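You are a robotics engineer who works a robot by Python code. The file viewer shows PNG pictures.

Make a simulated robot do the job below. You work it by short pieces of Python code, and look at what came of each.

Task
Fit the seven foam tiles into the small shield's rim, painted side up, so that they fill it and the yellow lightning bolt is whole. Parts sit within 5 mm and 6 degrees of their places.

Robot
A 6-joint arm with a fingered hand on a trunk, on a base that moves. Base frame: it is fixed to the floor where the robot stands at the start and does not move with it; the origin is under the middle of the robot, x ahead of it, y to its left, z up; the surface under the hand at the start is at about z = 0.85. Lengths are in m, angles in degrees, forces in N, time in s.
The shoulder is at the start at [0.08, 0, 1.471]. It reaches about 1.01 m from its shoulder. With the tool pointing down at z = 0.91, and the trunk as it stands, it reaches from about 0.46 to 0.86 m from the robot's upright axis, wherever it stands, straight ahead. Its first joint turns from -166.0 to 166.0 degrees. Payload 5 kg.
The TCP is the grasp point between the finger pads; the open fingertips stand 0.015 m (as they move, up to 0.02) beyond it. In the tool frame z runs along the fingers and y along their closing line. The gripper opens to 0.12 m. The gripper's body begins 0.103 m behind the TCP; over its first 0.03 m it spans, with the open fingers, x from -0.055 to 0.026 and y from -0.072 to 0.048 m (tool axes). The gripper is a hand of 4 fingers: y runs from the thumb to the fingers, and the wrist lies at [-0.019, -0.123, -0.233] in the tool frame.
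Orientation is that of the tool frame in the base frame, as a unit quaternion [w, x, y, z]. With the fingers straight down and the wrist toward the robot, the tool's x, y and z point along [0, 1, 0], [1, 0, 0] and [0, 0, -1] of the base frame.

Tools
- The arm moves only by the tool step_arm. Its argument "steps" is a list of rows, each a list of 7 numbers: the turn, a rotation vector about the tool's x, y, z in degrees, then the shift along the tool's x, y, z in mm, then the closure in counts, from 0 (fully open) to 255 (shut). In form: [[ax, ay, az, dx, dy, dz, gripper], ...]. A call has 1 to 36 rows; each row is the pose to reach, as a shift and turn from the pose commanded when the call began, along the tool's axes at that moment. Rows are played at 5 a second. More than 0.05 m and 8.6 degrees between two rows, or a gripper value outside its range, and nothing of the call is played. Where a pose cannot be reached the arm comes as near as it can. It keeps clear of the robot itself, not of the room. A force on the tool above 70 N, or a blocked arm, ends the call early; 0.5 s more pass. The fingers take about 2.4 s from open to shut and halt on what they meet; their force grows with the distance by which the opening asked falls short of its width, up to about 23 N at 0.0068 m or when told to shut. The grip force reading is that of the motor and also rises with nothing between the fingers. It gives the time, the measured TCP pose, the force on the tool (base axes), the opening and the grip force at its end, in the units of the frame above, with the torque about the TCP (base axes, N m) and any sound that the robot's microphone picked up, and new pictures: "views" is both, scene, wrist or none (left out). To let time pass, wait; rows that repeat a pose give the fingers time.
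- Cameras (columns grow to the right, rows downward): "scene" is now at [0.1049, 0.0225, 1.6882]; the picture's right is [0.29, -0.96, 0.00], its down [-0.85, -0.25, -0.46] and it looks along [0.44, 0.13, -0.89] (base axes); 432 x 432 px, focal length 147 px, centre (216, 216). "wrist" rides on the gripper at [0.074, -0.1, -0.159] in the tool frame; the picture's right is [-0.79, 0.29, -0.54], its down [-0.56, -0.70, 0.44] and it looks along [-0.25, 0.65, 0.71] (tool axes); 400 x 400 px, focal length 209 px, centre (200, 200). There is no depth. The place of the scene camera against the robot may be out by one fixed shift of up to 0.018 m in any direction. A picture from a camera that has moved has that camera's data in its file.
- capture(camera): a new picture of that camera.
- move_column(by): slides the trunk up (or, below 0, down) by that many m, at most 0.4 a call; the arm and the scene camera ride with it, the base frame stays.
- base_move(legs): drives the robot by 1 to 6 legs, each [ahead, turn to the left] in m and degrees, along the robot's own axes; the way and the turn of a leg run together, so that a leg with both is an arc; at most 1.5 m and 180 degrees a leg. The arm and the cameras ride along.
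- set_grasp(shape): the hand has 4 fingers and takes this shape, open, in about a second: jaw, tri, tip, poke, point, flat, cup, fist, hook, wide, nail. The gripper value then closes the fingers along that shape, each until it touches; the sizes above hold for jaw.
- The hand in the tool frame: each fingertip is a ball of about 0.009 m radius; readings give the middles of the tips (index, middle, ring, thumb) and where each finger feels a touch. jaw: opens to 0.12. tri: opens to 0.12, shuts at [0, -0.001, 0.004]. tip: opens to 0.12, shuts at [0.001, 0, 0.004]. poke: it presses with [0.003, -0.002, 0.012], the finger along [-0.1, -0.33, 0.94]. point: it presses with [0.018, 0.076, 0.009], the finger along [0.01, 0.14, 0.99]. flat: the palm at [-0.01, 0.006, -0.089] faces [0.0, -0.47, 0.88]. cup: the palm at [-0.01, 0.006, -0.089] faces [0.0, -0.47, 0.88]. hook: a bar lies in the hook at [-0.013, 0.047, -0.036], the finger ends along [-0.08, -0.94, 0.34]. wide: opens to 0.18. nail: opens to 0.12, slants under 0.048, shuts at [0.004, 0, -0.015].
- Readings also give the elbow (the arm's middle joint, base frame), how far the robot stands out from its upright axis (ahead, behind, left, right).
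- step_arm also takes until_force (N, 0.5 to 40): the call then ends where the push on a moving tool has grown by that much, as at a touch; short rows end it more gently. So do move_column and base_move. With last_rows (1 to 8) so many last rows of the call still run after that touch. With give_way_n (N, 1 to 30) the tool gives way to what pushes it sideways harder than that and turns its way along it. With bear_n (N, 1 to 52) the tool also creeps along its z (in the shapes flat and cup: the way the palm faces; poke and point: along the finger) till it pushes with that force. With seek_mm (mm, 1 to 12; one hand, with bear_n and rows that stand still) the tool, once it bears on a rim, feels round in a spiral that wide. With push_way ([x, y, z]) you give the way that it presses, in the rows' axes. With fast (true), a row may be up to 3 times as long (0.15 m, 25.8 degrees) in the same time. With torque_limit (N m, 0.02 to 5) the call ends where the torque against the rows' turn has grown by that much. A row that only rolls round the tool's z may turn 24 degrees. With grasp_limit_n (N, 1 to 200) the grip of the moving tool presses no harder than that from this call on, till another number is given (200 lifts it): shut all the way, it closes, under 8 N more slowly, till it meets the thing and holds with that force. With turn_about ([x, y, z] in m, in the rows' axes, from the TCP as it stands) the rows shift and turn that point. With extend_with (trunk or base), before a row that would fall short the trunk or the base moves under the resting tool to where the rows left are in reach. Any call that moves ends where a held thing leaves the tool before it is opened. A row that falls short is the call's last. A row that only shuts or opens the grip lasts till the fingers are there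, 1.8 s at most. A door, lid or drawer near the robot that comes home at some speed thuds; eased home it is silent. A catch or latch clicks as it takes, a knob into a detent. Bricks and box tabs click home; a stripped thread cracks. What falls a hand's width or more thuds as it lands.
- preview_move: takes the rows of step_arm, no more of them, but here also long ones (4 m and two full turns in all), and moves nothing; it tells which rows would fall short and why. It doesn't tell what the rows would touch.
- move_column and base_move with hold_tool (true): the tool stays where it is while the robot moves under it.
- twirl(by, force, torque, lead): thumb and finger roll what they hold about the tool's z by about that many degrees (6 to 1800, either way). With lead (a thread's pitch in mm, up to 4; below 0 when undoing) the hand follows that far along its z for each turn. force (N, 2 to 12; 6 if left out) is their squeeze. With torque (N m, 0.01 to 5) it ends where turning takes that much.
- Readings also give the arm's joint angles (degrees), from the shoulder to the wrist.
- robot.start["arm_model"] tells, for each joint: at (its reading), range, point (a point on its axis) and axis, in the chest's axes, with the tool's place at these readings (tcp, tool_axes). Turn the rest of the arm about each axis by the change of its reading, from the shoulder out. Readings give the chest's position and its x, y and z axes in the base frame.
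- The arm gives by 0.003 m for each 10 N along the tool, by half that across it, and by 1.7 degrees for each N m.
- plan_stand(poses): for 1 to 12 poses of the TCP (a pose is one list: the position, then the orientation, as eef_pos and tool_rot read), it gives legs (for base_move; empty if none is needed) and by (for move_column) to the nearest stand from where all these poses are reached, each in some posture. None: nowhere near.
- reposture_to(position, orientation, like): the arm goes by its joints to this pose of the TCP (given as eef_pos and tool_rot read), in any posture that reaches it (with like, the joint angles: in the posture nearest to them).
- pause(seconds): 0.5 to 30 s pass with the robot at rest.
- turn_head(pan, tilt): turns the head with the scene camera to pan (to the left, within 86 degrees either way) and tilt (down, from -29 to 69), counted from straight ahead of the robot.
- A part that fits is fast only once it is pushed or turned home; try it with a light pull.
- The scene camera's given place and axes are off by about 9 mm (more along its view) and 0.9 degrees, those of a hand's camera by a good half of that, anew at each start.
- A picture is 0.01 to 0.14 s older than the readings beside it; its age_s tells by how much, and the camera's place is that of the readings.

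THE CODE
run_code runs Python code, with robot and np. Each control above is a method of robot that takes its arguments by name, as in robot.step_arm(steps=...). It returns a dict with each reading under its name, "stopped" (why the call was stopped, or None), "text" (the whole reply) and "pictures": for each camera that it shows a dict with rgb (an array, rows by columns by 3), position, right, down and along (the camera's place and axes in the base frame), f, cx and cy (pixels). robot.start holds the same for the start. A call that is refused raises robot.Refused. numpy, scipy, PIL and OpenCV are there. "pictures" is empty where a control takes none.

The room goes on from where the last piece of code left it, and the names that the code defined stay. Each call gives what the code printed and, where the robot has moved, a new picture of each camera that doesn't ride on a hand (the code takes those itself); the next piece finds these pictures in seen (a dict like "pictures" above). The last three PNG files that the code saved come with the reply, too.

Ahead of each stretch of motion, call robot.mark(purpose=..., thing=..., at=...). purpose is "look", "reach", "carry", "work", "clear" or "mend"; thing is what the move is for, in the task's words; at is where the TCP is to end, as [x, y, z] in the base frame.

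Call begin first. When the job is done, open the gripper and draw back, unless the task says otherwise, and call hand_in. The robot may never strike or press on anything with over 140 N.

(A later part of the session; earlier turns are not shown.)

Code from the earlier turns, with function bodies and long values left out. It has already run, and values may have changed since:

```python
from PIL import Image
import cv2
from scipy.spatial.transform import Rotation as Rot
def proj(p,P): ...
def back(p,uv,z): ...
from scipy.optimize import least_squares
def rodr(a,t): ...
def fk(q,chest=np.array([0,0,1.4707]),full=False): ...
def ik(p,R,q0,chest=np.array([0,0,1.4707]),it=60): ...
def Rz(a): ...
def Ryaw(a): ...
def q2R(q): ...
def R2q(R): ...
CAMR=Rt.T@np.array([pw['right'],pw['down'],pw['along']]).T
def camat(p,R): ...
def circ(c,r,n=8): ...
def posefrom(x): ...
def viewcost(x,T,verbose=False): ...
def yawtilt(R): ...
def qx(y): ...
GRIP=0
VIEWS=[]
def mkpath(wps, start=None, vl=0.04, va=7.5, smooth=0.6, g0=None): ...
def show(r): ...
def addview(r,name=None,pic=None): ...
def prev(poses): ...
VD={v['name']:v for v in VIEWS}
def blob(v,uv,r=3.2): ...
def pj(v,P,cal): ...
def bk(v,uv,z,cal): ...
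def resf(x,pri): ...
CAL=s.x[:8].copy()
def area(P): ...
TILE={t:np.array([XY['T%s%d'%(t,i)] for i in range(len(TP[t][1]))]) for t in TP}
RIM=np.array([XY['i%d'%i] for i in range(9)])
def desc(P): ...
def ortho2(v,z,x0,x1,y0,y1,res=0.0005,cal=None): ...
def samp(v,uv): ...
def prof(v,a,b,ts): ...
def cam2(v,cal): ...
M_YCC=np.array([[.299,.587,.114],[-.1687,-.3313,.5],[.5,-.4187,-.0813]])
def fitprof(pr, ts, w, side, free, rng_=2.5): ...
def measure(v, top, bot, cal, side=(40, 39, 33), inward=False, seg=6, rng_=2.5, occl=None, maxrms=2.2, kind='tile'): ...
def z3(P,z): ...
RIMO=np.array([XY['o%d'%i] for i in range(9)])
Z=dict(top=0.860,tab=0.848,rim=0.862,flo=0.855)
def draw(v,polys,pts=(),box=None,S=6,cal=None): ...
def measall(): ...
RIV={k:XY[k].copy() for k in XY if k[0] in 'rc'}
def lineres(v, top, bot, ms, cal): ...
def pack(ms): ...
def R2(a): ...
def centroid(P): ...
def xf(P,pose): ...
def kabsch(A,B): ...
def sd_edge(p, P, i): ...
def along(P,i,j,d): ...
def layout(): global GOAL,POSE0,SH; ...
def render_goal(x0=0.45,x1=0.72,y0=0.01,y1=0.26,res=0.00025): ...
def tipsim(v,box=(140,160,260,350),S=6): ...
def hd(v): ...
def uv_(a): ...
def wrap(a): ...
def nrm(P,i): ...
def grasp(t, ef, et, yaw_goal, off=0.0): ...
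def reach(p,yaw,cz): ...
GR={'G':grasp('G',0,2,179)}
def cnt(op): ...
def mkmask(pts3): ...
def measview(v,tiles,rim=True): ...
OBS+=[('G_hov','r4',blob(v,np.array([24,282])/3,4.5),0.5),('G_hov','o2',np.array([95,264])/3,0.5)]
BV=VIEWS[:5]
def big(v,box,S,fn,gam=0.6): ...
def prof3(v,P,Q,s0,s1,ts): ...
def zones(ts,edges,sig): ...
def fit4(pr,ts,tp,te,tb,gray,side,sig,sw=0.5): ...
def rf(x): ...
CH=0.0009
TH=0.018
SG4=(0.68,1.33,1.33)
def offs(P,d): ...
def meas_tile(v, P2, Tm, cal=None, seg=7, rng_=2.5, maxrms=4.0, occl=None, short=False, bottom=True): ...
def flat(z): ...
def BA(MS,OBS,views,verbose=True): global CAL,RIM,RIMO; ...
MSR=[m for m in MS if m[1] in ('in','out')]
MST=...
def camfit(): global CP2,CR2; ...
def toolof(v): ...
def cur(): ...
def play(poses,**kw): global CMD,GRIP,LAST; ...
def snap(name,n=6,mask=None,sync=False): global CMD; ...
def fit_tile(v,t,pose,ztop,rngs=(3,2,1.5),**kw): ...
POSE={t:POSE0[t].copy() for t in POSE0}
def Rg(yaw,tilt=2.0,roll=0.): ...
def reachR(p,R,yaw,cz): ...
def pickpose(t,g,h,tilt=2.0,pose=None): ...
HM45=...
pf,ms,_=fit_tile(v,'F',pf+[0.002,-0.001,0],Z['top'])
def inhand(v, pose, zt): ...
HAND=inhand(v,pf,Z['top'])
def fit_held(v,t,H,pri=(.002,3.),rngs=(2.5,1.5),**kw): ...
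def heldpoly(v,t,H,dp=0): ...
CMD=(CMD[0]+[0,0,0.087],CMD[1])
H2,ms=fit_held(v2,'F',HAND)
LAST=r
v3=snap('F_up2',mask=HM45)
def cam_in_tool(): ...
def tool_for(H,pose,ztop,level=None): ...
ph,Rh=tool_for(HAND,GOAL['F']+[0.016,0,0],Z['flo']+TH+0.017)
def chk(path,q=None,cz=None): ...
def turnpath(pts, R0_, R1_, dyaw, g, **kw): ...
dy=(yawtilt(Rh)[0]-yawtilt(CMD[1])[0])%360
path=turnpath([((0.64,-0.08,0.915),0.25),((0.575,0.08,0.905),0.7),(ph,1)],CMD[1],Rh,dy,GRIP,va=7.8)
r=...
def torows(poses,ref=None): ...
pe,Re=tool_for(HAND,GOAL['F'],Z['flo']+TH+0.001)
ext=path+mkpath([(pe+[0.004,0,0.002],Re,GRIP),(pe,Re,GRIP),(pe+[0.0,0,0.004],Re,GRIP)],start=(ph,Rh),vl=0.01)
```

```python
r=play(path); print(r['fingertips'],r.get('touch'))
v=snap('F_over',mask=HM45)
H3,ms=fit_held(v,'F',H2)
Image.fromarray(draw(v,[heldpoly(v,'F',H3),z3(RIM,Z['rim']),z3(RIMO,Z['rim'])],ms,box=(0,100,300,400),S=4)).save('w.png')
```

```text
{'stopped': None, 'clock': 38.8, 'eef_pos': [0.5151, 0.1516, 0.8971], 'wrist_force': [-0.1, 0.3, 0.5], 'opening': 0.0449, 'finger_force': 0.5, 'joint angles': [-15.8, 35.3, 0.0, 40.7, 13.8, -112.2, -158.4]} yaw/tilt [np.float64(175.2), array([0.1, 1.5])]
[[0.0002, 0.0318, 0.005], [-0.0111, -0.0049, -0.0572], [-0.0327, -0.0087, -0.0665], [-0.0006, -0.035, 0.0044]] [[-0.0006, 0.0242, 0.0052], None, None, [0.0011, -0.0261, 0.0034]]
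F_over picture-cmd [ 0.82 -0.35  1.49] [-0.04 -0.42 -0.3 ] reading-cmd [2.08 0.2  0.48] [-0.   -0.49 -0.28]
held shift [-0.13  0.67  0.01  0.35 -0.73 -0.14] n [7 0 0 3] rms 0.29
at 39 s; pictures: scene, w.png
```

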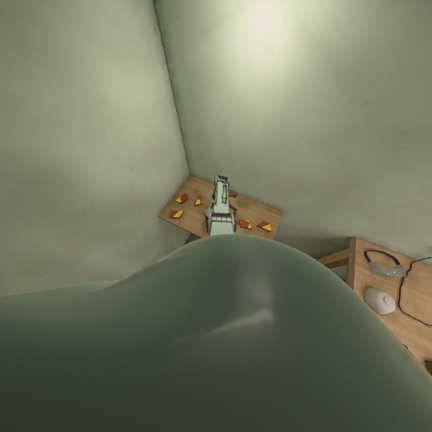

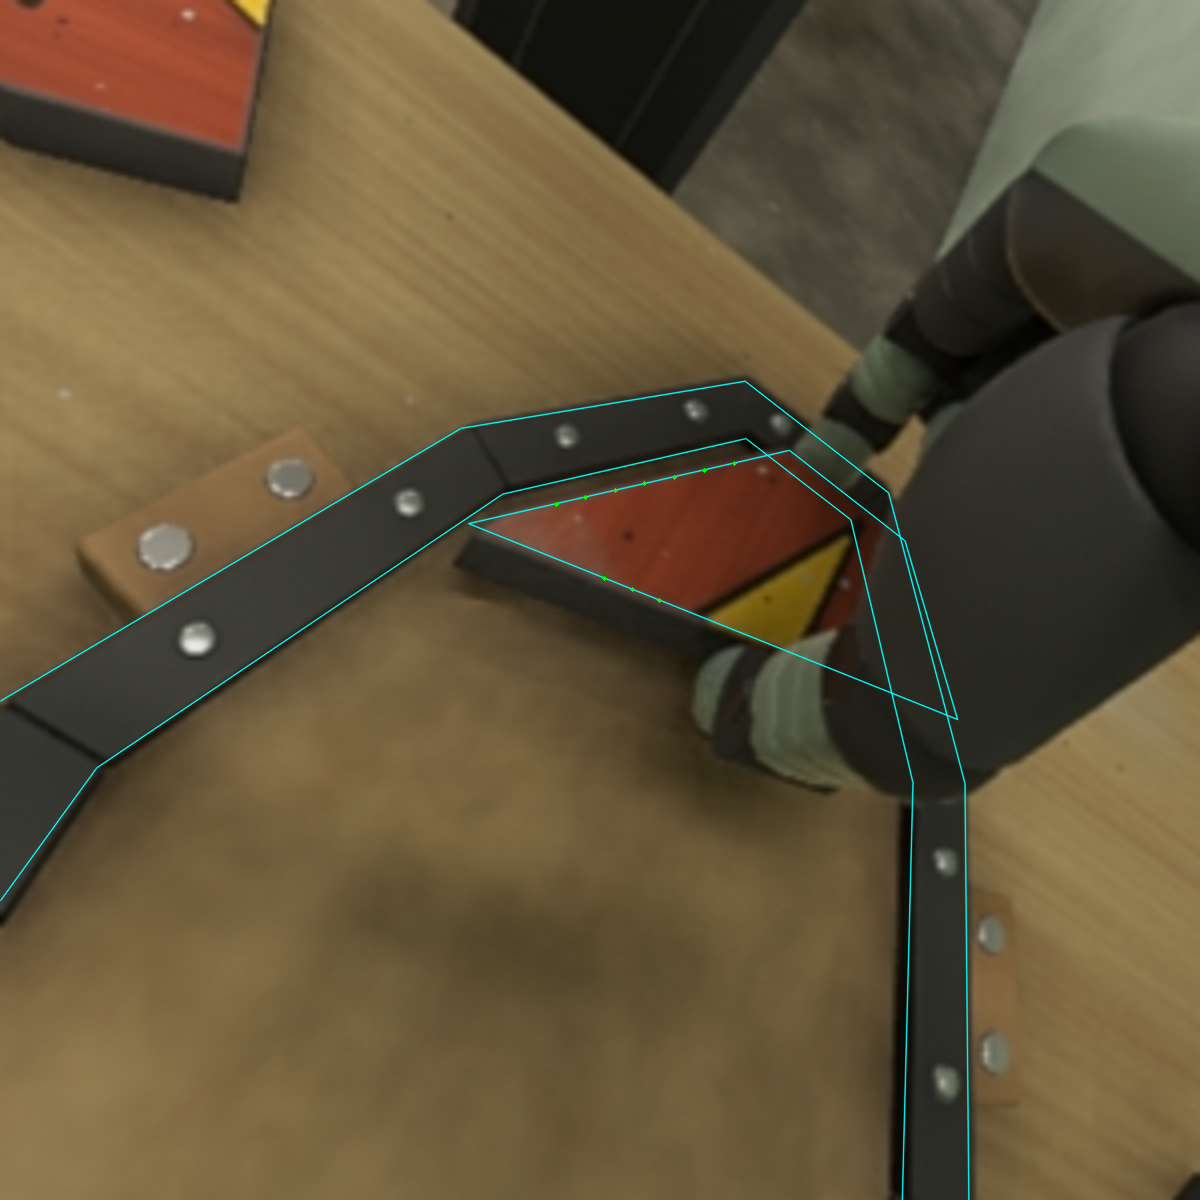

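```python
def prism_mask(v,top,bot,grow=3):
    m=np.zeros((400,400),np.uint8); c,R=cam2(v,CAL); P=np.r_[top,bot]
    if ((P-c)@R[:,2]).min()<0.02: return m
    cv2.fillConvexPoly(m,cv2.convexHull(pj(v,P,CAL).round().astype(np.int32)),1)
    return cv2.dilate(m,np.ones((2*grow+1,2*grow+1),np.uint8)) if grow else m
def held_mask(v,t,H,grow=2): return prism_mask(v,heldpoly(v,t,H),heldpoly(v,t,H,TH),grow)
SIG=np.array([0.7,1.33,1.33])
def meas_rim(v,occl=None,rng_=2.5):
    MS=[]; c,_=cam2(v,CAL)
    # long edges are cut in pieces so that ends behind the camera don't matter
    for m in measure(v,z3(RIM,Z['rim']),z3(RIM,Z['flo']),CAL,side=(22,20,12),inward=True,kind='rim',maxrms=3,seg=9,occl=occl,rng_=rng_): MS.append((v['name'],'in',*m))
    for m in measure(v,z3(RIMO,Z['rim']),z3(RIMO,Z['rim']),CAL,side=(30,29,22),kind='rim',maxrms=2.5,seg=9,occl=occl,rng_=rng_):
        if sd_edge(c[:2],RIMO,m[0])<-0.003: MS.append((v['name'],'out',*m))
    return MS
def blob2(v,uv,r):
    g=v['rgb'].astype(float)@[.3,.55,.15]; uv=np.array(uv,float); yy,xx=np.mgrid[0:400,0:400]+0.5
    for _ in range(4):
        d=np.hypot(xx-uv[0],yy-uv[1]); m=d<r; bg=np.median(g[(d>r)&(d<r+1.5)])
        w=np.clip(g[m]-bg-6,0,25)
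        if w.sum()<20: return None
        uv=np.array([(xx[m]*w).sum(),(yy[m]*w).sum()])/w.sum()
    return uv
def meas_riv(v,occl=None):
    out=[]; mk=v['mask']|(occl if occl is not None else 0); mk=cv2.dilate(mk.astype(np.uint8),np.ones((11,11),np.uint8)); c,R=cam2(v,CAL)
    for k,p in RIV.items():
        if k[0]!='r': continue
        P=np.r_[p,Z['riv']]; dz=(P-c)@R[:,2]
        if dz<0.05: continue
        uv=pj(v,P,CAL)
        if uv.min()<8 or uv.max()>392 or mk[int(uv[1]),int(uv[0])]: continue
        b=blob2(v,uv,0.0036*208/dz+1)
        if b is not None and np.linalg.norm(b-uv)<4: out.append((v['name'],k,b,0.5))
    return out
import re
src=None
oc=held_mask(v,'F',H3)
for vn in ('F_hov','F_low'):
    MST+=[(vn,'F',*m) for m in meas_tile(VD[vn],TILE['F'],flat(Z['top']))]; BV.append(VD[vn])
for vn in ('G_hov3',):
    MST+=[(vn,t,*m) for t in 'DF' for m in meas_tile(VD[vn],TILE[t],flat(Z['top']))]; BV.append(VD[vn])
BV.append(v); OBS+=meas_riv(v,oc)
for it in range(2):
    mr=meas_rim(v,oc,3.0)+[('F_over','E',*m) for m in meas_tile(v,TILE['E'],flat(Z['top']),rng_=3)]
    BA(MSR+MST+mr,OBS,BV)
MSR+=mr
Image.fromarray(draw(v,[z3(RIM,Z['rim']),z3(RIMO,Z['rim'])],[m[2:] for m in mr]+[(0,1,o[2],0) for o in OBS if o[0]=='F_over'],box=(0,0,300,400),S=4)).save('w.png')
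print(desc(RIM)); layout()
```

```text
n 1082 cost 167.8 cal [-4.3 -1.5  3.9 -1.4 -6.6 -3.7  2.9  1.9] sd [0.3 0.5 1.  1.2 1.3 1.3 1.9 0.9]
{'top': 0.8692, 'tab': 0.8507, 'rim': 0.8689, 'flo': 0.8626, 'riv': 0.8701, 'scr': 0.8666} [1.  1.  1.  1.1 1.  1.2]
[('G_hov', [0.1, 0.4, 0.2, 2.2, 0.2, -0.9]), ('F_hov', [-0.1, 0.2, -0.0, -0.3, -0.2, 0.2]), ('F_low', [0.1, 0.4, -0.1, 0.1, -0.6, 0.3]), ('G_hov3', [0.2, -0.9, -0.1, -0.3, 1.4, -0.3]), ('F_over', [-0.0, -0.0, -0.3, -1.9, 2.4, 3.2])]
n 1084 cost 144.3 cal [-4.3 -1.4  3.8 -1.7 -6.9 -3.8  2.8  2. ] sd [0.3 0.5 1.  1.1 1.2 1.3 1.9 0.9]
{'top': 0.8693, 'tab': 0.8507, 'rim': 0.869, 'flo': 0.8627, 'riv': 0.8701, 'scr': 0.8667} [1.  1.  1.  1.1 1.  1.2]
[('G_hov', [0.1, 0.4, 0.2, 2.3, 0.3, -0.9]), ('F_hov', [-0.1, 0.2, -0.0, -0.3, -0.2, 0.2]), ('F_low', [0.1, 0.4, -0.1, 0.1, -0.6, 0.3]), ('G_hov3', [0.2, -0.9, -0.1, -0.3, 1.4, -0.4]), ('F_over', [-0.0, -0.0, -0.2, -2.2, 2.2, 3.5])]
area 27368 len [77.6 76.9 59.5 82.6 72.4 40.1 72.6 82.7 59.5] ang [110.7 159.7 110.3 154.  158.8 127.  127.3 159.  153.2]
gaps rim, tile [0.78329685 1.22707285]
[('F1in4', 0.6), ('F1in5', 0.8), ('F2in5', 0.9), ('F2in6', 0.9), ('F3in6', 0.4), ('D3in6', 0.7), ('D4in6', 0.9), ('D4in7', 0.7), ('D0in7', 0.8), ('D2F3', 1.1), ('D3F3', 1.3), ('G0F3', 2.1), ('G1F3', 0.5), ('G0in3', 0.8), ('G3in3', 0.7), ('G1D1', 1.2), ('G2D1', 1.2), ('B3in7', 0.5), ('B0in7', 1.1), ('D0B2', 1.3), ('D1B2', 1.1), ('B1E3', 1.3), ('B2E3', 1.2), ('G2E2', 1.0), ('G3E2', 1.3), ('E2in3', 1.5), ('E1in2', 0.3), ('E0in2', 0.8), ('A0in8', 0.8), ('A1in8', 0.8), ('A1in0', 1.0), ('A2in0', 0.4), ('B0A3', 1.5), ('B1A3', 1.0), ('E4A3', 1.2), ('C0in2', 0.8), ('C1in2', 0.8), ('C0in1', 1.0), ('C4in1', 0.7), ('C1E4', 1.6), ('C2E4', 1.1), ('C2A2', 1.2), ('C3A2', 1.3)]
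F [ 0.6813 -0.1472  0.    ] [   0.5003    0.1466 -149.2492]
D [ 0.5687 -0.0428  0.    ] [ 0.5445  0.1771 -1.4589]
G [ 0.5453 -0.1635  0.    ] [   0.5551    0.1069 -169.1477]
B [0.4965 0.4314 0.    ] [ 0.5998  0.1841 -7.2283]
E [ 0.4405 -0.0457  0.    ] [   0.6053    0.101  -110.4262]
A [0.6326 0.4401 0.    ] [  0.6497   0.1728 120.3448]
C [0.6438 0.3262 0.    ] [   0.6516    0.099  -106.6829]
at 39 s; pictures: w.png
```

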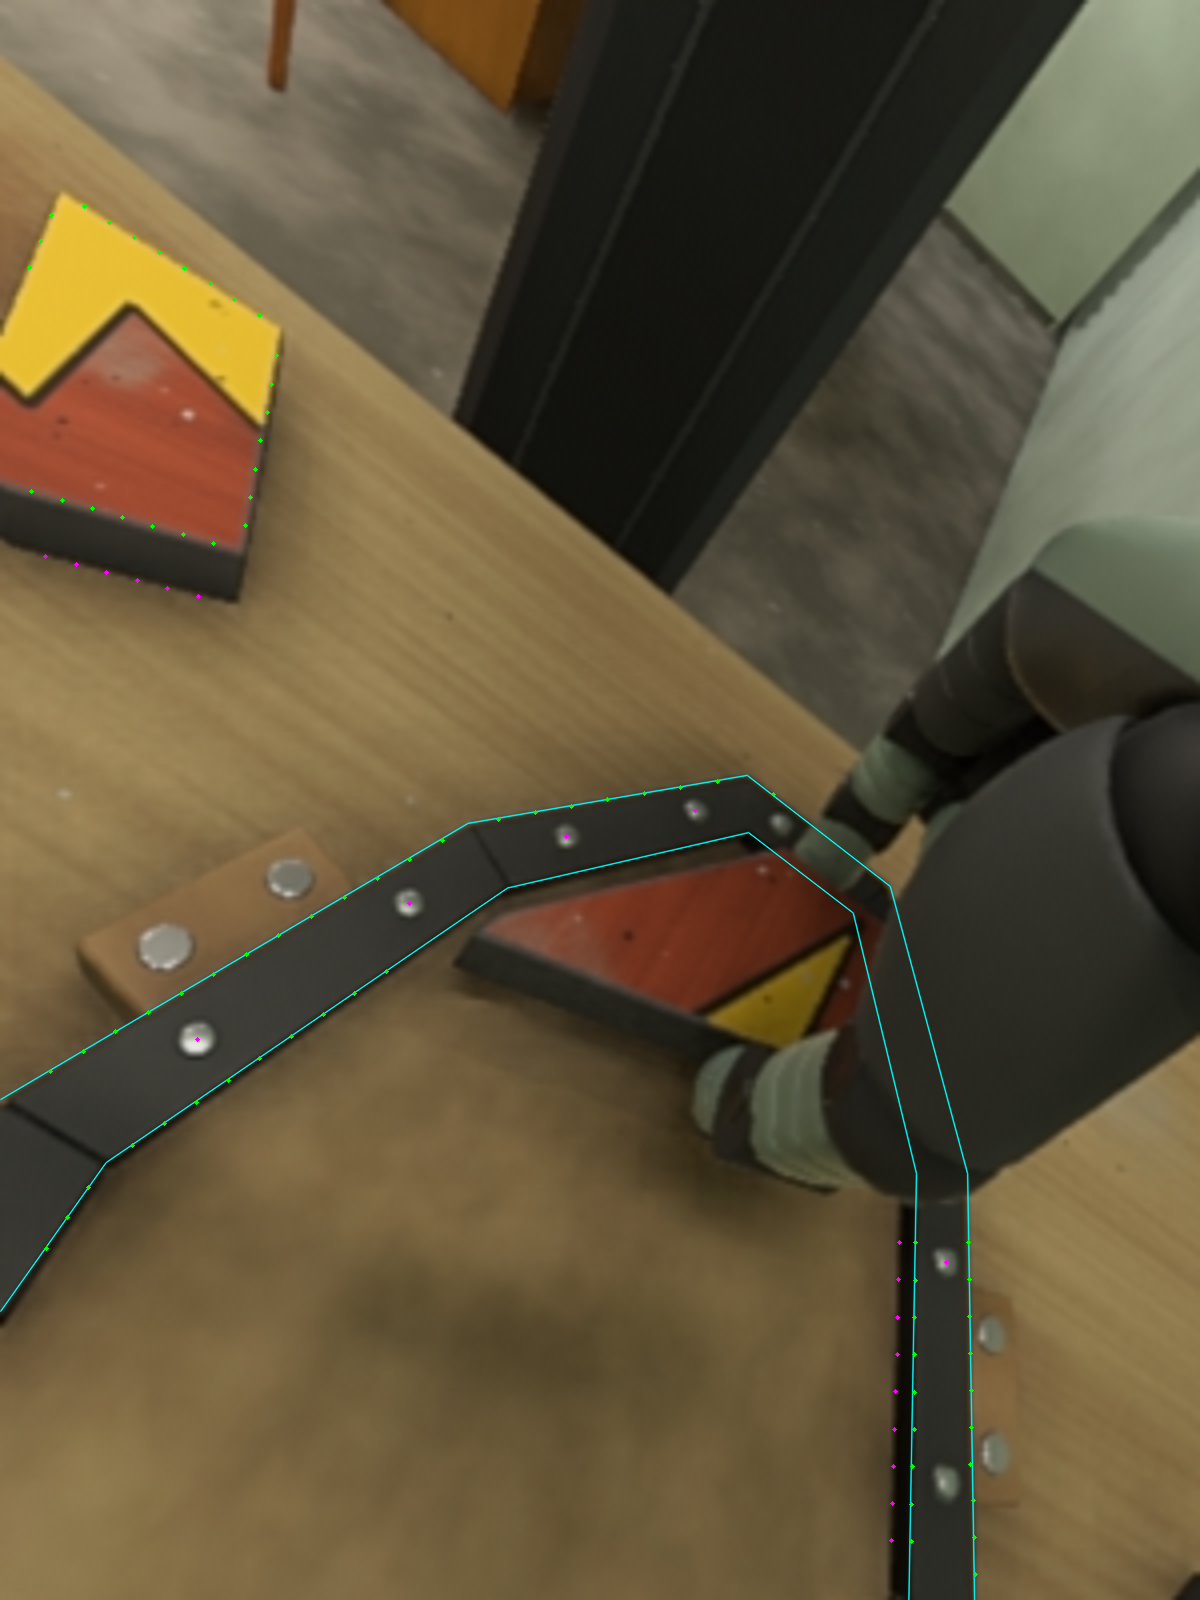

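```python
VD['F_grip']['dv']=VD['F_low']['dv'].copy()
pf,_,_=fit_tile(VD['F_grip'],'F',pf,Z['top']); HAND=inhand(VD['F_grip'],pf,Z['top'])
H3,ms=fit_held(v,'F',HAND,pri=(.002,1.0))
def world_of(v,H):
    c,R=cam2(v,CAL); return c+R@H[0],R@H[1]
def rep(v,H):
    o,Rw=world_of(v,H); e=Rot.from_matrix(Rw).as_euler('zyx',degrees=True); yaw=hd(Rw[:2,0])
    print('tile at',np.round(o*1e3,2),'yaw %.2f'%yaw,'normal',np.round(np.degrees(Rw[:2,2]),2),'bottom over floor %.1f'%((o[2]-TH-Z['flo'])*1e3)); return np.r_[o[:2],yaw]
def cmd_for(v,H,pose,hb,level=1.0,base=None):
    # command that brings the held tile to pose, its underside hb over the shield's floor
    o,Rw=world_of(v,H); p0,R0_=v['cmd'] if base is None else base
    dRz=Rz(wrap(pose[2]-hd(Rw[:2,0]))); n=dRz@Rw[:,2]; dR=Rot.from_rotvec(np.cross(n,[0,0,1.])*level).as_matrix()@dRz
    return np.r_[pose[:2],Z['flo']+TH+hb]+dR@(p0-o),dR@R0_
rep(v,H3); print(GOAL['F'])
AXS=uv_(5.2)   # across the rows, toward the shield's top
tg=GOAL['F']+np.r_[0.001*uv_(-9),0]
p1,R1=cmd_for(v,H3,tg+np.r_[0.002*uv_(-9),0],0.009,0.5); p2,R2_=cmd_for(v,H3,tg,0.0045,0.5); print(p2,yawtilt(R2_))
path=mkpath([(p1,R1,GRIP,0.007),(p2,R2_,GRIP,0.003)],smooth=0.5); prev(path)
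r=play(path); print(r.get('touch'))
v=snap('F_in',mask=HM45); v['dv']=np.zeros(6)
def localize(v,occl=None,extra=(),tiles={},pri=(.0008,.002)):
    # camera pose of this view from the rim (and from tiles whose pose is known)
    for rg in (3.0,1.5):
        ms=meas_rim(v,occl,rg); rv=meas_riv(v,occl)
        gi=[m[2:] for m in ms if m[1]=='in']; go=[m[2:] for m in ms if m[1]=='out']
        def f(x):
            v['dv']=x; r=[x/([pri[0]]*3+[pri[1]]*3)]
            if gi: r.append(lineres(v,z3(RIM,Z['rim']),z3(RIM,Z['flo']),pack(gi),CAL)/1.5)
            if go: r.append(lineres(v,z3(RIMO,Z['rim']),z3(RIMO,Z['rim']),pack(go),CAL)/1.5)
            for _,k,uv,sg in rv: r.append((pj(v,np.r_[RIV[k],Z['riv']],CAL)-uv)/sg)
            return np.concatenate(r)
        s=least_squares(f,v['dv'].copy(),x_scale=1e-3,loss='soft_l1',f_scale=1.5); v['dv']=s.x.copy()
    print('dv',np.round(s.x*1e3,2),'n',len(gi),len(go),len(rv),'rms %.2f'%np.sqrt(np.mean(s.fun**2))); return ms,rv
H4,ms=fit_held(v,'F',H3,pri=(.002,1.0)); mr,rv=localize(v,held_mask(v,'F',H4)); rep(v,H4); print(tg)
Image.fromarray(draw(v,[heldpoly(v,'F',H4),z3(RIM,Z['rim'])],ms+[m[2:] for m in mr],box=(60,150,270,330),S=6)).save('w.png')
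```

```text
F pose [ 684.04 -147.52    0.26] sd [0.17 0.2  0.27] n [7 0 0 6] rms 0.77
held shift [ 0.79  1.12 -0.02  0.24 -0.43 -0.65] n [8 0 0 4] rms 0.42
tile at [520.38 146.67 899.18] yaw -150.72 normal [-0.82 -0.21] bottom over floor 18.5
[   0.50028731    0.14664395 -149.24920179]
[0.49377873 0.15102911 0.88265921] (np.float64(176.97023751767202), array([-0.02996702,  2.43404066]))
6 every row is in reach
fingertips at the last pose, as now bent (base frame): [[0.463, 0.153, 0.88], [0.503, 0.162, 0.94], [0.508, 0.184, 0.949], [0.53, 0.149, 0.878]]
{'stopped': None, 'clock': 40.5, 'eef_pos': [0.4951, 0.152, 0.8855], 'wrist_force': [-0.3, 0.1, 3.2], 'opening': 0.0451, 'finger_force': 0.8, 'joint angles': [-16.6, 33.0, 0.0, 42.1, 13.4, -112.1, -159.1]} yaw/tilt [np.float64(176.6), array([0.1, 2.3])]
[[0.0037, 0.032, 0.0126], None, None, [0.0005, -0.0268, 0.0043]]
F_in picture-cmd [ 1.86 -0.06  2.32] [ 0.01 -0.06 -0.29] reading-cmd [1.32 0.97 2.84] [ 0.08 -0.17 -0.37]
held shift [ 0.18 -0.51 -0.01  0.53 -0.31  0.01] n [7 0 0 5] rms 0.42
dv [-0.02  1.23 -0.36  1.59 -0.36 -1.72] n 30 31 3 rms 0.49
tile at [501.96 146.98 885.89] yaw -148.84 normal [-0.34 -0.73] bottom over floor 5.2
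[   0.50127499    0.14648751 -149.24920179]
at 40 s; pictures: scene, w.png
```

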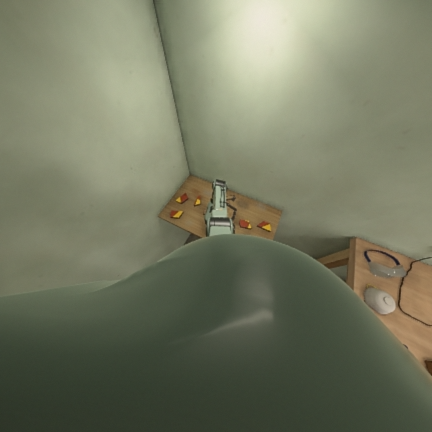

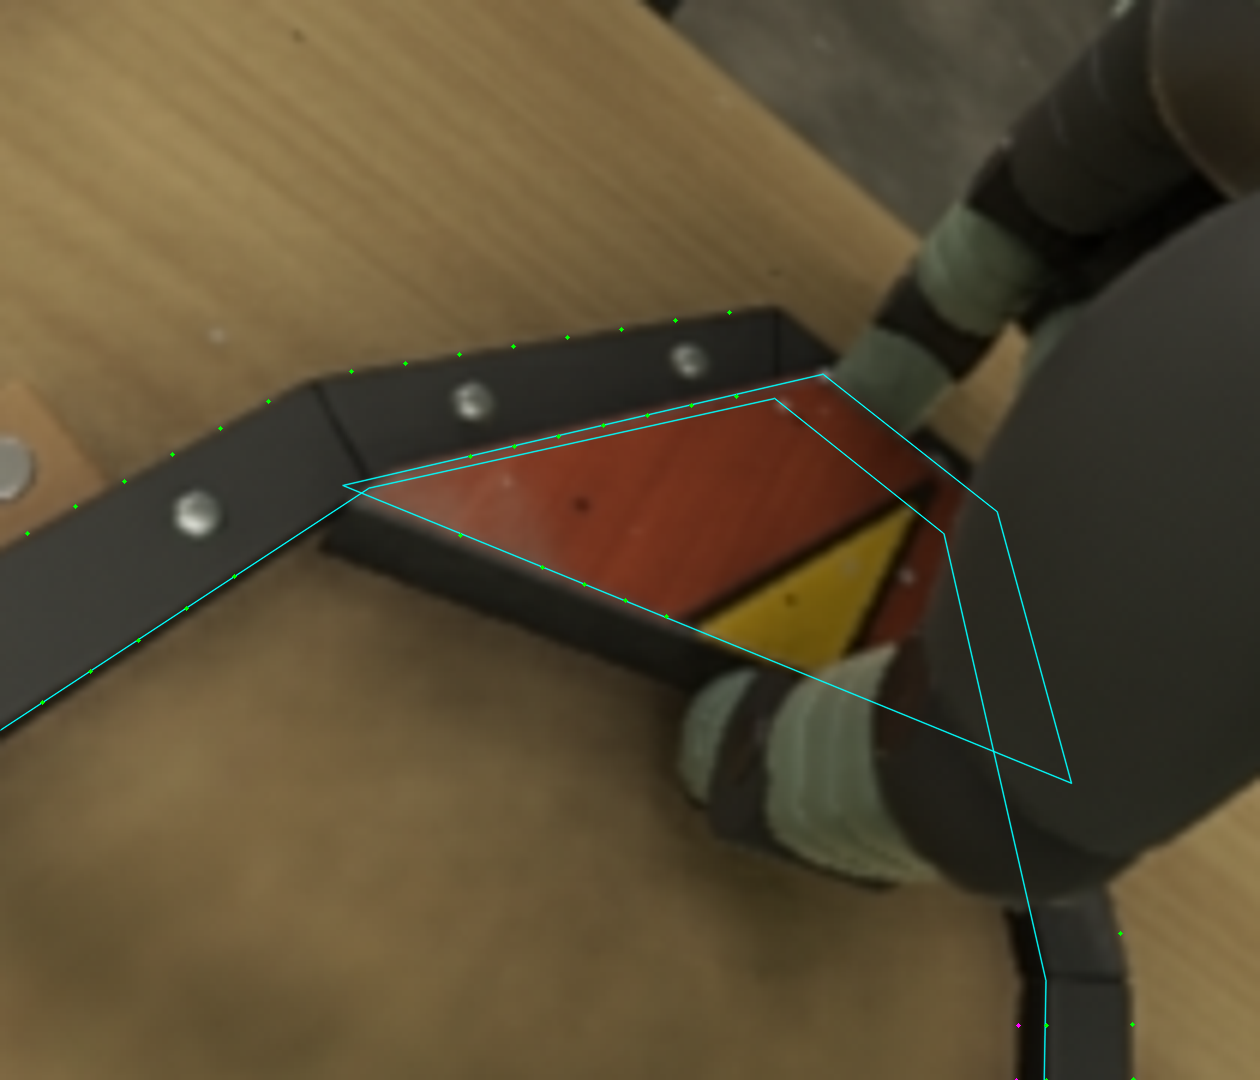

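```python
p0,Rc=CMD
pl=p0+[0.006,-0.001,0.018]
path=[(p0+[0,0,0.0005],Rc,142),(p0+[0,0,0.001],Rc,122)]+mkpath([(pl,Rz(-4)@Rc,100,0.008)],start=(p0+[0,0,0.001],Rc),g0=122,smooth=0.4)
chk(path); prev(path)
robot.mark(purpose='clear',thing='foam tile F (tip of the shield)',at=pl.tolist())
r=play(path)
v=snap('F_done')
ZP=lambda: Z['flo']+TH
def tile_mask(v,t,pose,ztop,grow=2): P=xf(SH[t],pose); return prism_mask(v,z3(P,ztop),z3(P,ztop-TH),grow)
mr,rv=localize(v,tile_mask(v,'F',tg,ZP()))
pF,ms,_=fit_tile(v,'F',tg,ZP()); print(GOAL['F'])
Image.fromarray(draw(v,[z3(xf(offs(SH['F'],-CH),pF),ZP()),z3(RIM,Z['rim'])],ms+[m[2:] for m in mr],box=(60,150,270,330),S=6)).save('w.png')
```

```text
[[   0.494    0.151    0.883  177.      42.      13.    -112.    -159.       0.   ]
 [   0.494    0.151    0.884  177.      42.      13.    -112.    -159.       0.   ]
 [   0.495    0.151    0.887  176.      43.      14.    -113.    -159.       0.   ]
 [   0.497    0.151    0.892  175.      45.      14.    -114.    -157.       0.   ]
 [   0.499    0.15     0.898  174.      46.      15.    -115.    -156.       0.   ]
 [   0.5      0.15     0.901  173.      47.      15.    -115.    -155.       0.7  ]]
6 every row is in reach
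fingertips at the last pose, as now bent (base frame): [[0.47, 0.154, 0.898], [0.51, 0.161, 0.958], [0.516, 0.182, 0.967], [0.536, 0.146, 0.896]]
{'stopped': None, 'clock': 43.1, 'eef_pos': [0.5013, 0.1495, 0.9017], 'wrist_force': [0.0, 0.0, 0.1], 'opening': 0.0751, 'finger_force': 0.0, 'joint angles': [-15.5, 32.0, 0.0, 47.1, 15.5, -115.1, -155.3]} yaw/tilt [np.float64(172.8), array([0., 2.])]
F_done picture-cmd [ 1.14 -0.55  0.11] [-0.07 -0.47 -0.21] reading-cmd [ 1.52 -0.53  1.04] [-0.1  -0.4  -0.19]
dv [ 1.31  1.18 -0.05  5.66 -1.08 -5.63] n 29 31 5 rms 0.90
F pose [ 500.41  147.67 -148.68] sd [0.19 0.21 0.31] n [6 0 0 5] rms 0.72
[   0.50028731    0.14664395 -149.24920179]
at 43 s; pictures: scene, w.png
```

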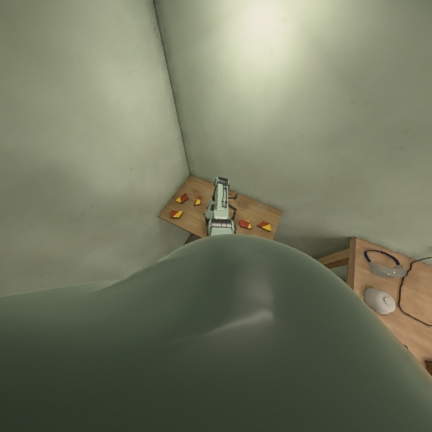

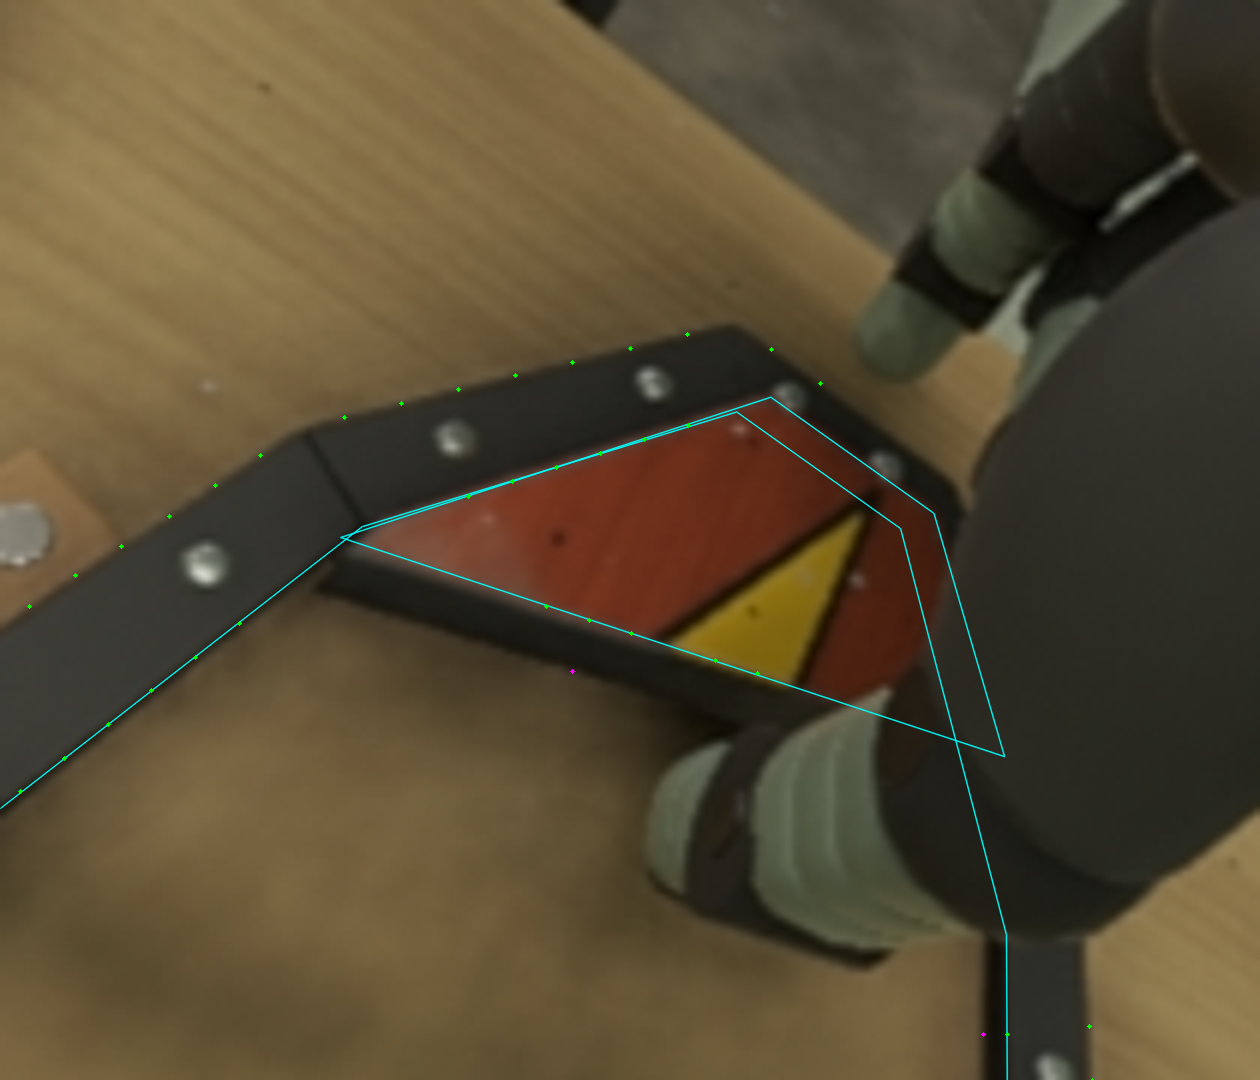

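```python
PL={'F':pF}
POSE.update({t:POSE0[t].copy() for t in 'ABCDE'})
POSE['G'],ms,_=fit_tile(VD['F_low'],'G',POSE['G'],Z['top'])
RB=0.007
g=GR['G']=grasp('G',3,1,-88); print(g)
TIPM=np.array([0.0004,-0.0008,0.0045])
p,R=pickpose('G',g,0.012,tilt=1.5); ph=p+[0,0,0.034]; dy=wrap(yawtilt(R)[0]-yawtilt(CMD[1])[0]); print(p,dy)
path=turnpath([((0.535,0.115,0.908),0.2),((0.59,-0.08,0.915),0.8),(ph,1)],CMD[1],R,dy,cnt(g['w']+0.026),va=7.8); chk(path); prev(path)
```

```text
G pose [ 598.91 -172.23   -2.9 ] sd [0.05 0.11 0.11] n [ 0  8 11  0] rms 0.49
{'c': array([ 0.0029688 , -0.00143731]), 'a': np.float64(81.14765656442611), 'w': np.float64(0.07254579768892673), 'info': 'fric -27 27 margins [28.9 31. ] [35.6 22.9]'}
[ 0.6023351  -0.17322753  0.8672507 ] -94.7222136231913
[[   0.505    0.144    0.902  170.      46.      17.    -115.    -154.       0.   ]
 [   0.518    0.132    0.904  163.      45.      19.    -113.    -150.       0.   ]
 [   0.531    0.117    0.907  156.      44.      21.    -112.    -146.       0.   ]
 [   0.54     0.095    0.909  148.      45.      23.    -111.    -142.       0.   ]
 [   0.548    0.069    0.91   141.      46.      25.    -110.    -138.       0.   ]
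 [   0.555    0.043    0.911  133.      47.      27.    -109.    -135.       0.   ]
 [   0.563    0.017    0.912  126.      48.      29.    -107.    -131.       0.   ]
 [   0.57    -0.009    0.912  118.      48.      30.    -106.    -128.       0.   ]
 [   0.577   -0.035    0.913  110.      48.      32.    -104.    -124.       0.   ]
 [   0.585   -0.061    0.914  103.      48.      33.    -101.    -120.       0.   ]
 [   0.591   -0.091    0.913   95.      47.      34.     -99.    -118.       0.   ]
 [   0.596   -0.127    0.908   88.      43.      35.     -95.    -116.       0.   ]
 [   0.6     -0.159    0.903   81.      39.      36.     -91.    -115.       0.   ]
 [   0.602   -0.173    0.901   78.      36.      36.     -89.    -114.       0.   ]]
14 every row is in reach
fingertips at the last pose, as now bent (base frame): [[0.613, -0.128, 0.899], [0.612, -0.182, 0.959], [0.633, -0.189, 0.968], [0.594, -0.218, 0.897]]
at 43 s; pictures: scene
```

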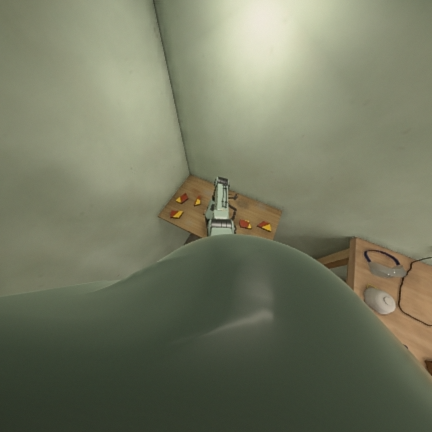

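```python
robot.mark(purpose='reach',thing='foam tile G (right of third row)',at=p.tolist())
r=play(path); print(r['fingertips'])
HM98=mkmask([(1200,440),(860,380),(770,420),(690,478),(635,530),(605,585),(625,615),(690,590),(660,690),(615,785),(540,835),(485,890),(480,950),(520,975),(615,965),(720,915),(945,740),(1080,930),(1200,1025)])
v=snap('G_hov4',mask=HM98)
pg,ms,_=fit_tile(v,'G',POSE['G'],Z['top']); fit_tile(v,'D',POSE['D'],Z['top']); print(POSE['G'],POSE['D'])
def cdraw(v,polys,ms,box=(0,100,300,400),S=4,fn='w.png'):
    im=draw(v,polys,ms,box=box,S=S)
    cs,_=cv2.findContours(v['mask'],cv2.RETR_EXTERNAL,cv2.CHAIN_APPROX_SIMPLE)
    cv2.polylines(im,[((c[:,0]+.5-box[:2])*S).astype(np.int32) for c in cs],True,(120,120,255),1); Image.fromarray(im).save(fn)
def tpoly(t,pose,z): return z3(xf(offs(SH[t],-CH),pose),z)
cdraw(v,[tpoly('G',pg,Z['top'])],ms)
```

```text
{'stopped': None, 'clock': 46.6, 'eef_pos': [0.6015, -0.1738, 0.9025], 'wrist_force': [-0.7, -0.1, 0.8], 'opening': 0.1028, 'finger_force': 0.1, 'joint angles': [30.6, 37.3, 0.0, 37.9, 36.5, -89.3, -113.9]} yaw/tilt [np.float64(78.1), array([ 1.4, -0.7])]
[[0.0001, 0.0579, 0.0048], [-0.0114, -0.005, -0.0562], [-0.0339, -0.0085, -0.0642], [-0.0002, -0.0591, 0.0033]]
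G_hov4 picture-cmd [0.59 0.3  1.1 ] [ 0.08 -0.41 -0.27] reading-cmd [-0.84 -0.57  1.25] [-0.04 -0.41 -0.2 ]
G pose [ 597.95 -172.09   -2.74] sd [0.59 3.96 0.19] n [ 0  0 11  0] rms 0.64
D pose [568.89 -44.45  -0.2 ] sd [0.19 0.22 0.43] n [1 3 4 1 1] rms 0.62
[ 0.5989123  -0.17222804 -2.89963267] [ 0.56867331 -0.04280876  0.        ]
at 47 s; pictures: scene, w.png
```

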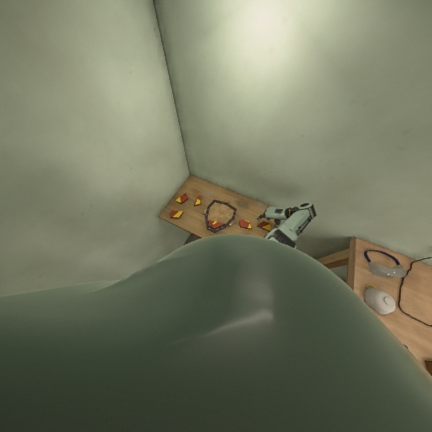

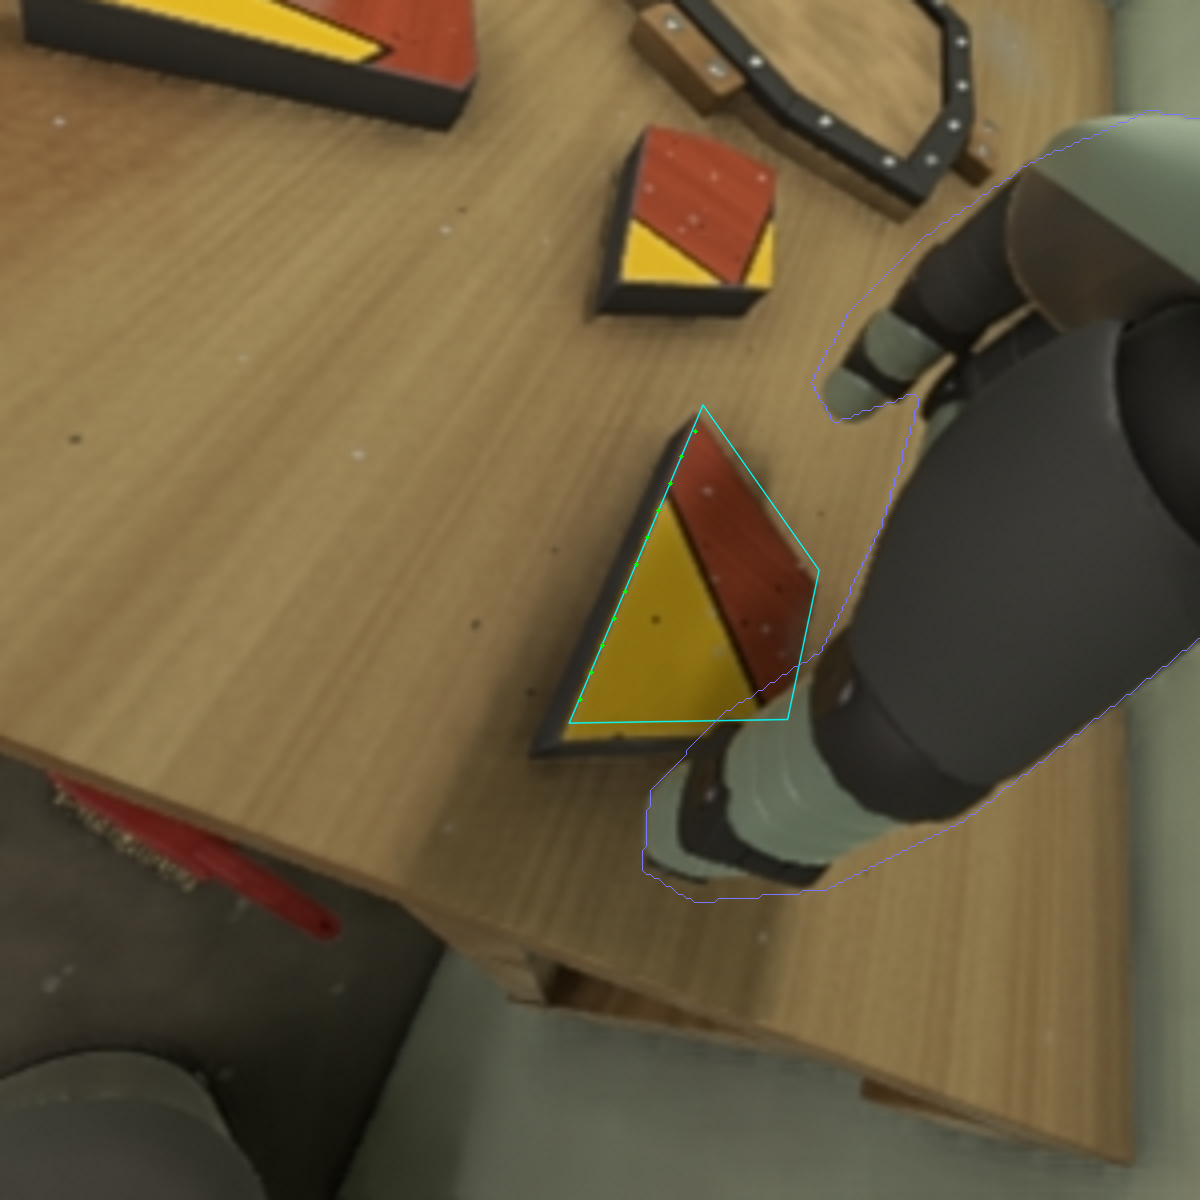

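```python
def meas_tile(v,P2,Tm,cal=None,seg=7,rng_=2.5,maxrms=4.0,occl=None,short=False,bottom=True):
    cal=CAL if cal is None else cal
    out=[]; N=len(P2); pa=offs(P2,-CH); c,R=cam2(v,cal)
    mk=cv2.dilate(v['mask'],np.ones((3,3),np.uint8))
    if occl is not None: mk=mk|occl
    top=Tm(pa,0)
    if ((top-c)@R[:,2]).min()<0.03: return out
    for i in range(N):
        j=(i+1)%N; a,b=pj(v,top[i],cal),pj(v,top[j],cal); L=np.linalg.norm(b-a)
        if L<8: continue
        d=(b-a)/L; n=np.array([d[1],-d[0]]); mg=min(3.0,L*0.3); ns=max(1,int((L-2*mg)/seg)); ed=np.linspace(mg,L-mg,ns+1)
        lines=[pj(v,Tm(P2[[i,j]],dp),cal) for dp in (CH,TH-0.0004)]
        for k in range(ns):
            m=a+d*(ed[k]+ed[k+1])/2; ws=[]
            for a2,b2 in lines:
                d2=(b2-a2)/np.linalg.norm(b2-a2); n2=np.array([d2[1],-d2[0]]); ws.append(((a2-m)@n2)/(n@n2))
            we=max(0,ws[0]); wb=max(we,ws[1]); s2=(m+wb*n-a2)@d2; okb=4<s2<np.linalg.norm(b2-a2)-4
            wide=wb-we>4.5; ex=max(0,rng_-2.5)
            ts=np.arange(-4-ex,(min(wb-1.5,we+4) if (wide or (short and wb-we>2.5)) else wb+(2 if short else 4))+ex+.01,0.5)
            ss=np.linspace(ed[k],ed[k+1],7); uv=a+ss[:,None,None]*d+ts[None,:,None]*n
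            if uv.min()<1 or uv.max()>399 or mk[uv[...,1].astype(int),uv[...,0].astype(int)].any(): continue
            pr=samp(v,uv).mean(0)@M_YCC.T
            y0,cb,cr=pr[:3].mean(0); yel=-cb>1.3*cr; lt=np.clip(y0/(172 if yel else 91),0.4,1.15)   # local light level
            gray=np.array([80,-2,1])*lt; side=np.array([39,-3,2])*lt
            F=lambda t: fit4(pr,ts,t,t+we,t+(wb if (not wide or ex) else 40),gray,side,SG4)
            g=np.arange(-rng_,rng_+.01,0.5); cs=np.array([np.sum(F(t)[0]**2) for t in g]); q=int(np.argmin(cs))
            if q in (0,len(g)-1): continue
            g=g[q]+np.array([-.25,0,.25]); cs=np.array([np.sum(F(t)[0]**2) for t in g]); t0=g[1]+np.clip(0.125*(cs[0]-cs[2])/max(cs[0]-2*cs[1]+cs[2],1e-9),-.4,.4)
            r,col=F(t0); rms=np.sqrt(np.mean(r**2)); ch=np.hypot(col[1,0],col[2,0])
            if ch<0.36*col[0,0] or ch<18 or rms>maxrms: continue
            out.append((i,0,m+t0*n,0.15+0.06*rms/lt))
            if wide and okb and bottom:
                ts2=np.arange(wb-3,wb+4.1,0.5); uv=a+ss[:,None,None]*d+ts2[None,:,None]*n
                if uv.min()<1 or uv.max()>399 or mk[uv[...,1].astype(int),uv[...,0].astype(int)].any(): continue
                pr2=samp(v,uv).mean(0)@M_YCC.T; g=wb+np.arange(-2,2.01,0.2)
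                fs=[fit4(pr2,ts2,-50,-49,t,gray,side,SG4) for t in g]; q=int(np.argmin([np.sum(f[0]**2) for f in fs]))
                if 0<q<len(g)-1 and fs[q][1][0,1]>58: out.append((i,1,m+g[q]*n,0.4))
    return out
pg,ms,_=fit_tile(v,'G',POSE['G']-[0,0.0035,0],Z['top'],rngs=(4,2.5,1.5))
cdraw(v,[tpoly('G',pg,Z['top'])],ms,box=(100,170,260,330),S=7)
for vn,fn in (('F_low','a.png'),('F_hov','b.png')):
    pq,ms2,_=fit_tile(VD[vn],'G',pg,Z['top'],rngs=(5,3,1.5)); cdraw(VD[vn],[tpoly('G',pq,Z['top'])],ms2,box=(140,260,300,400),S=6,fn=fn)
```

```text
G pose [ 597.03 -175.98   -2.95] sd [0.09 0.17 0.22] n [ 1  3 11  6] rms 0.62
G pose [ 598.47 -174.02   -2.86] sd [0.04 0.09 0.08] n [ 0  4 11 10] rms 2.50
G pose [ 597.79 -174.47   -2.76] sd [0.05 0.1  0.1 ] n [ 0  6 11  9] rms 1.51
at 47 s; pictures: w.png, a.png, b.png
```

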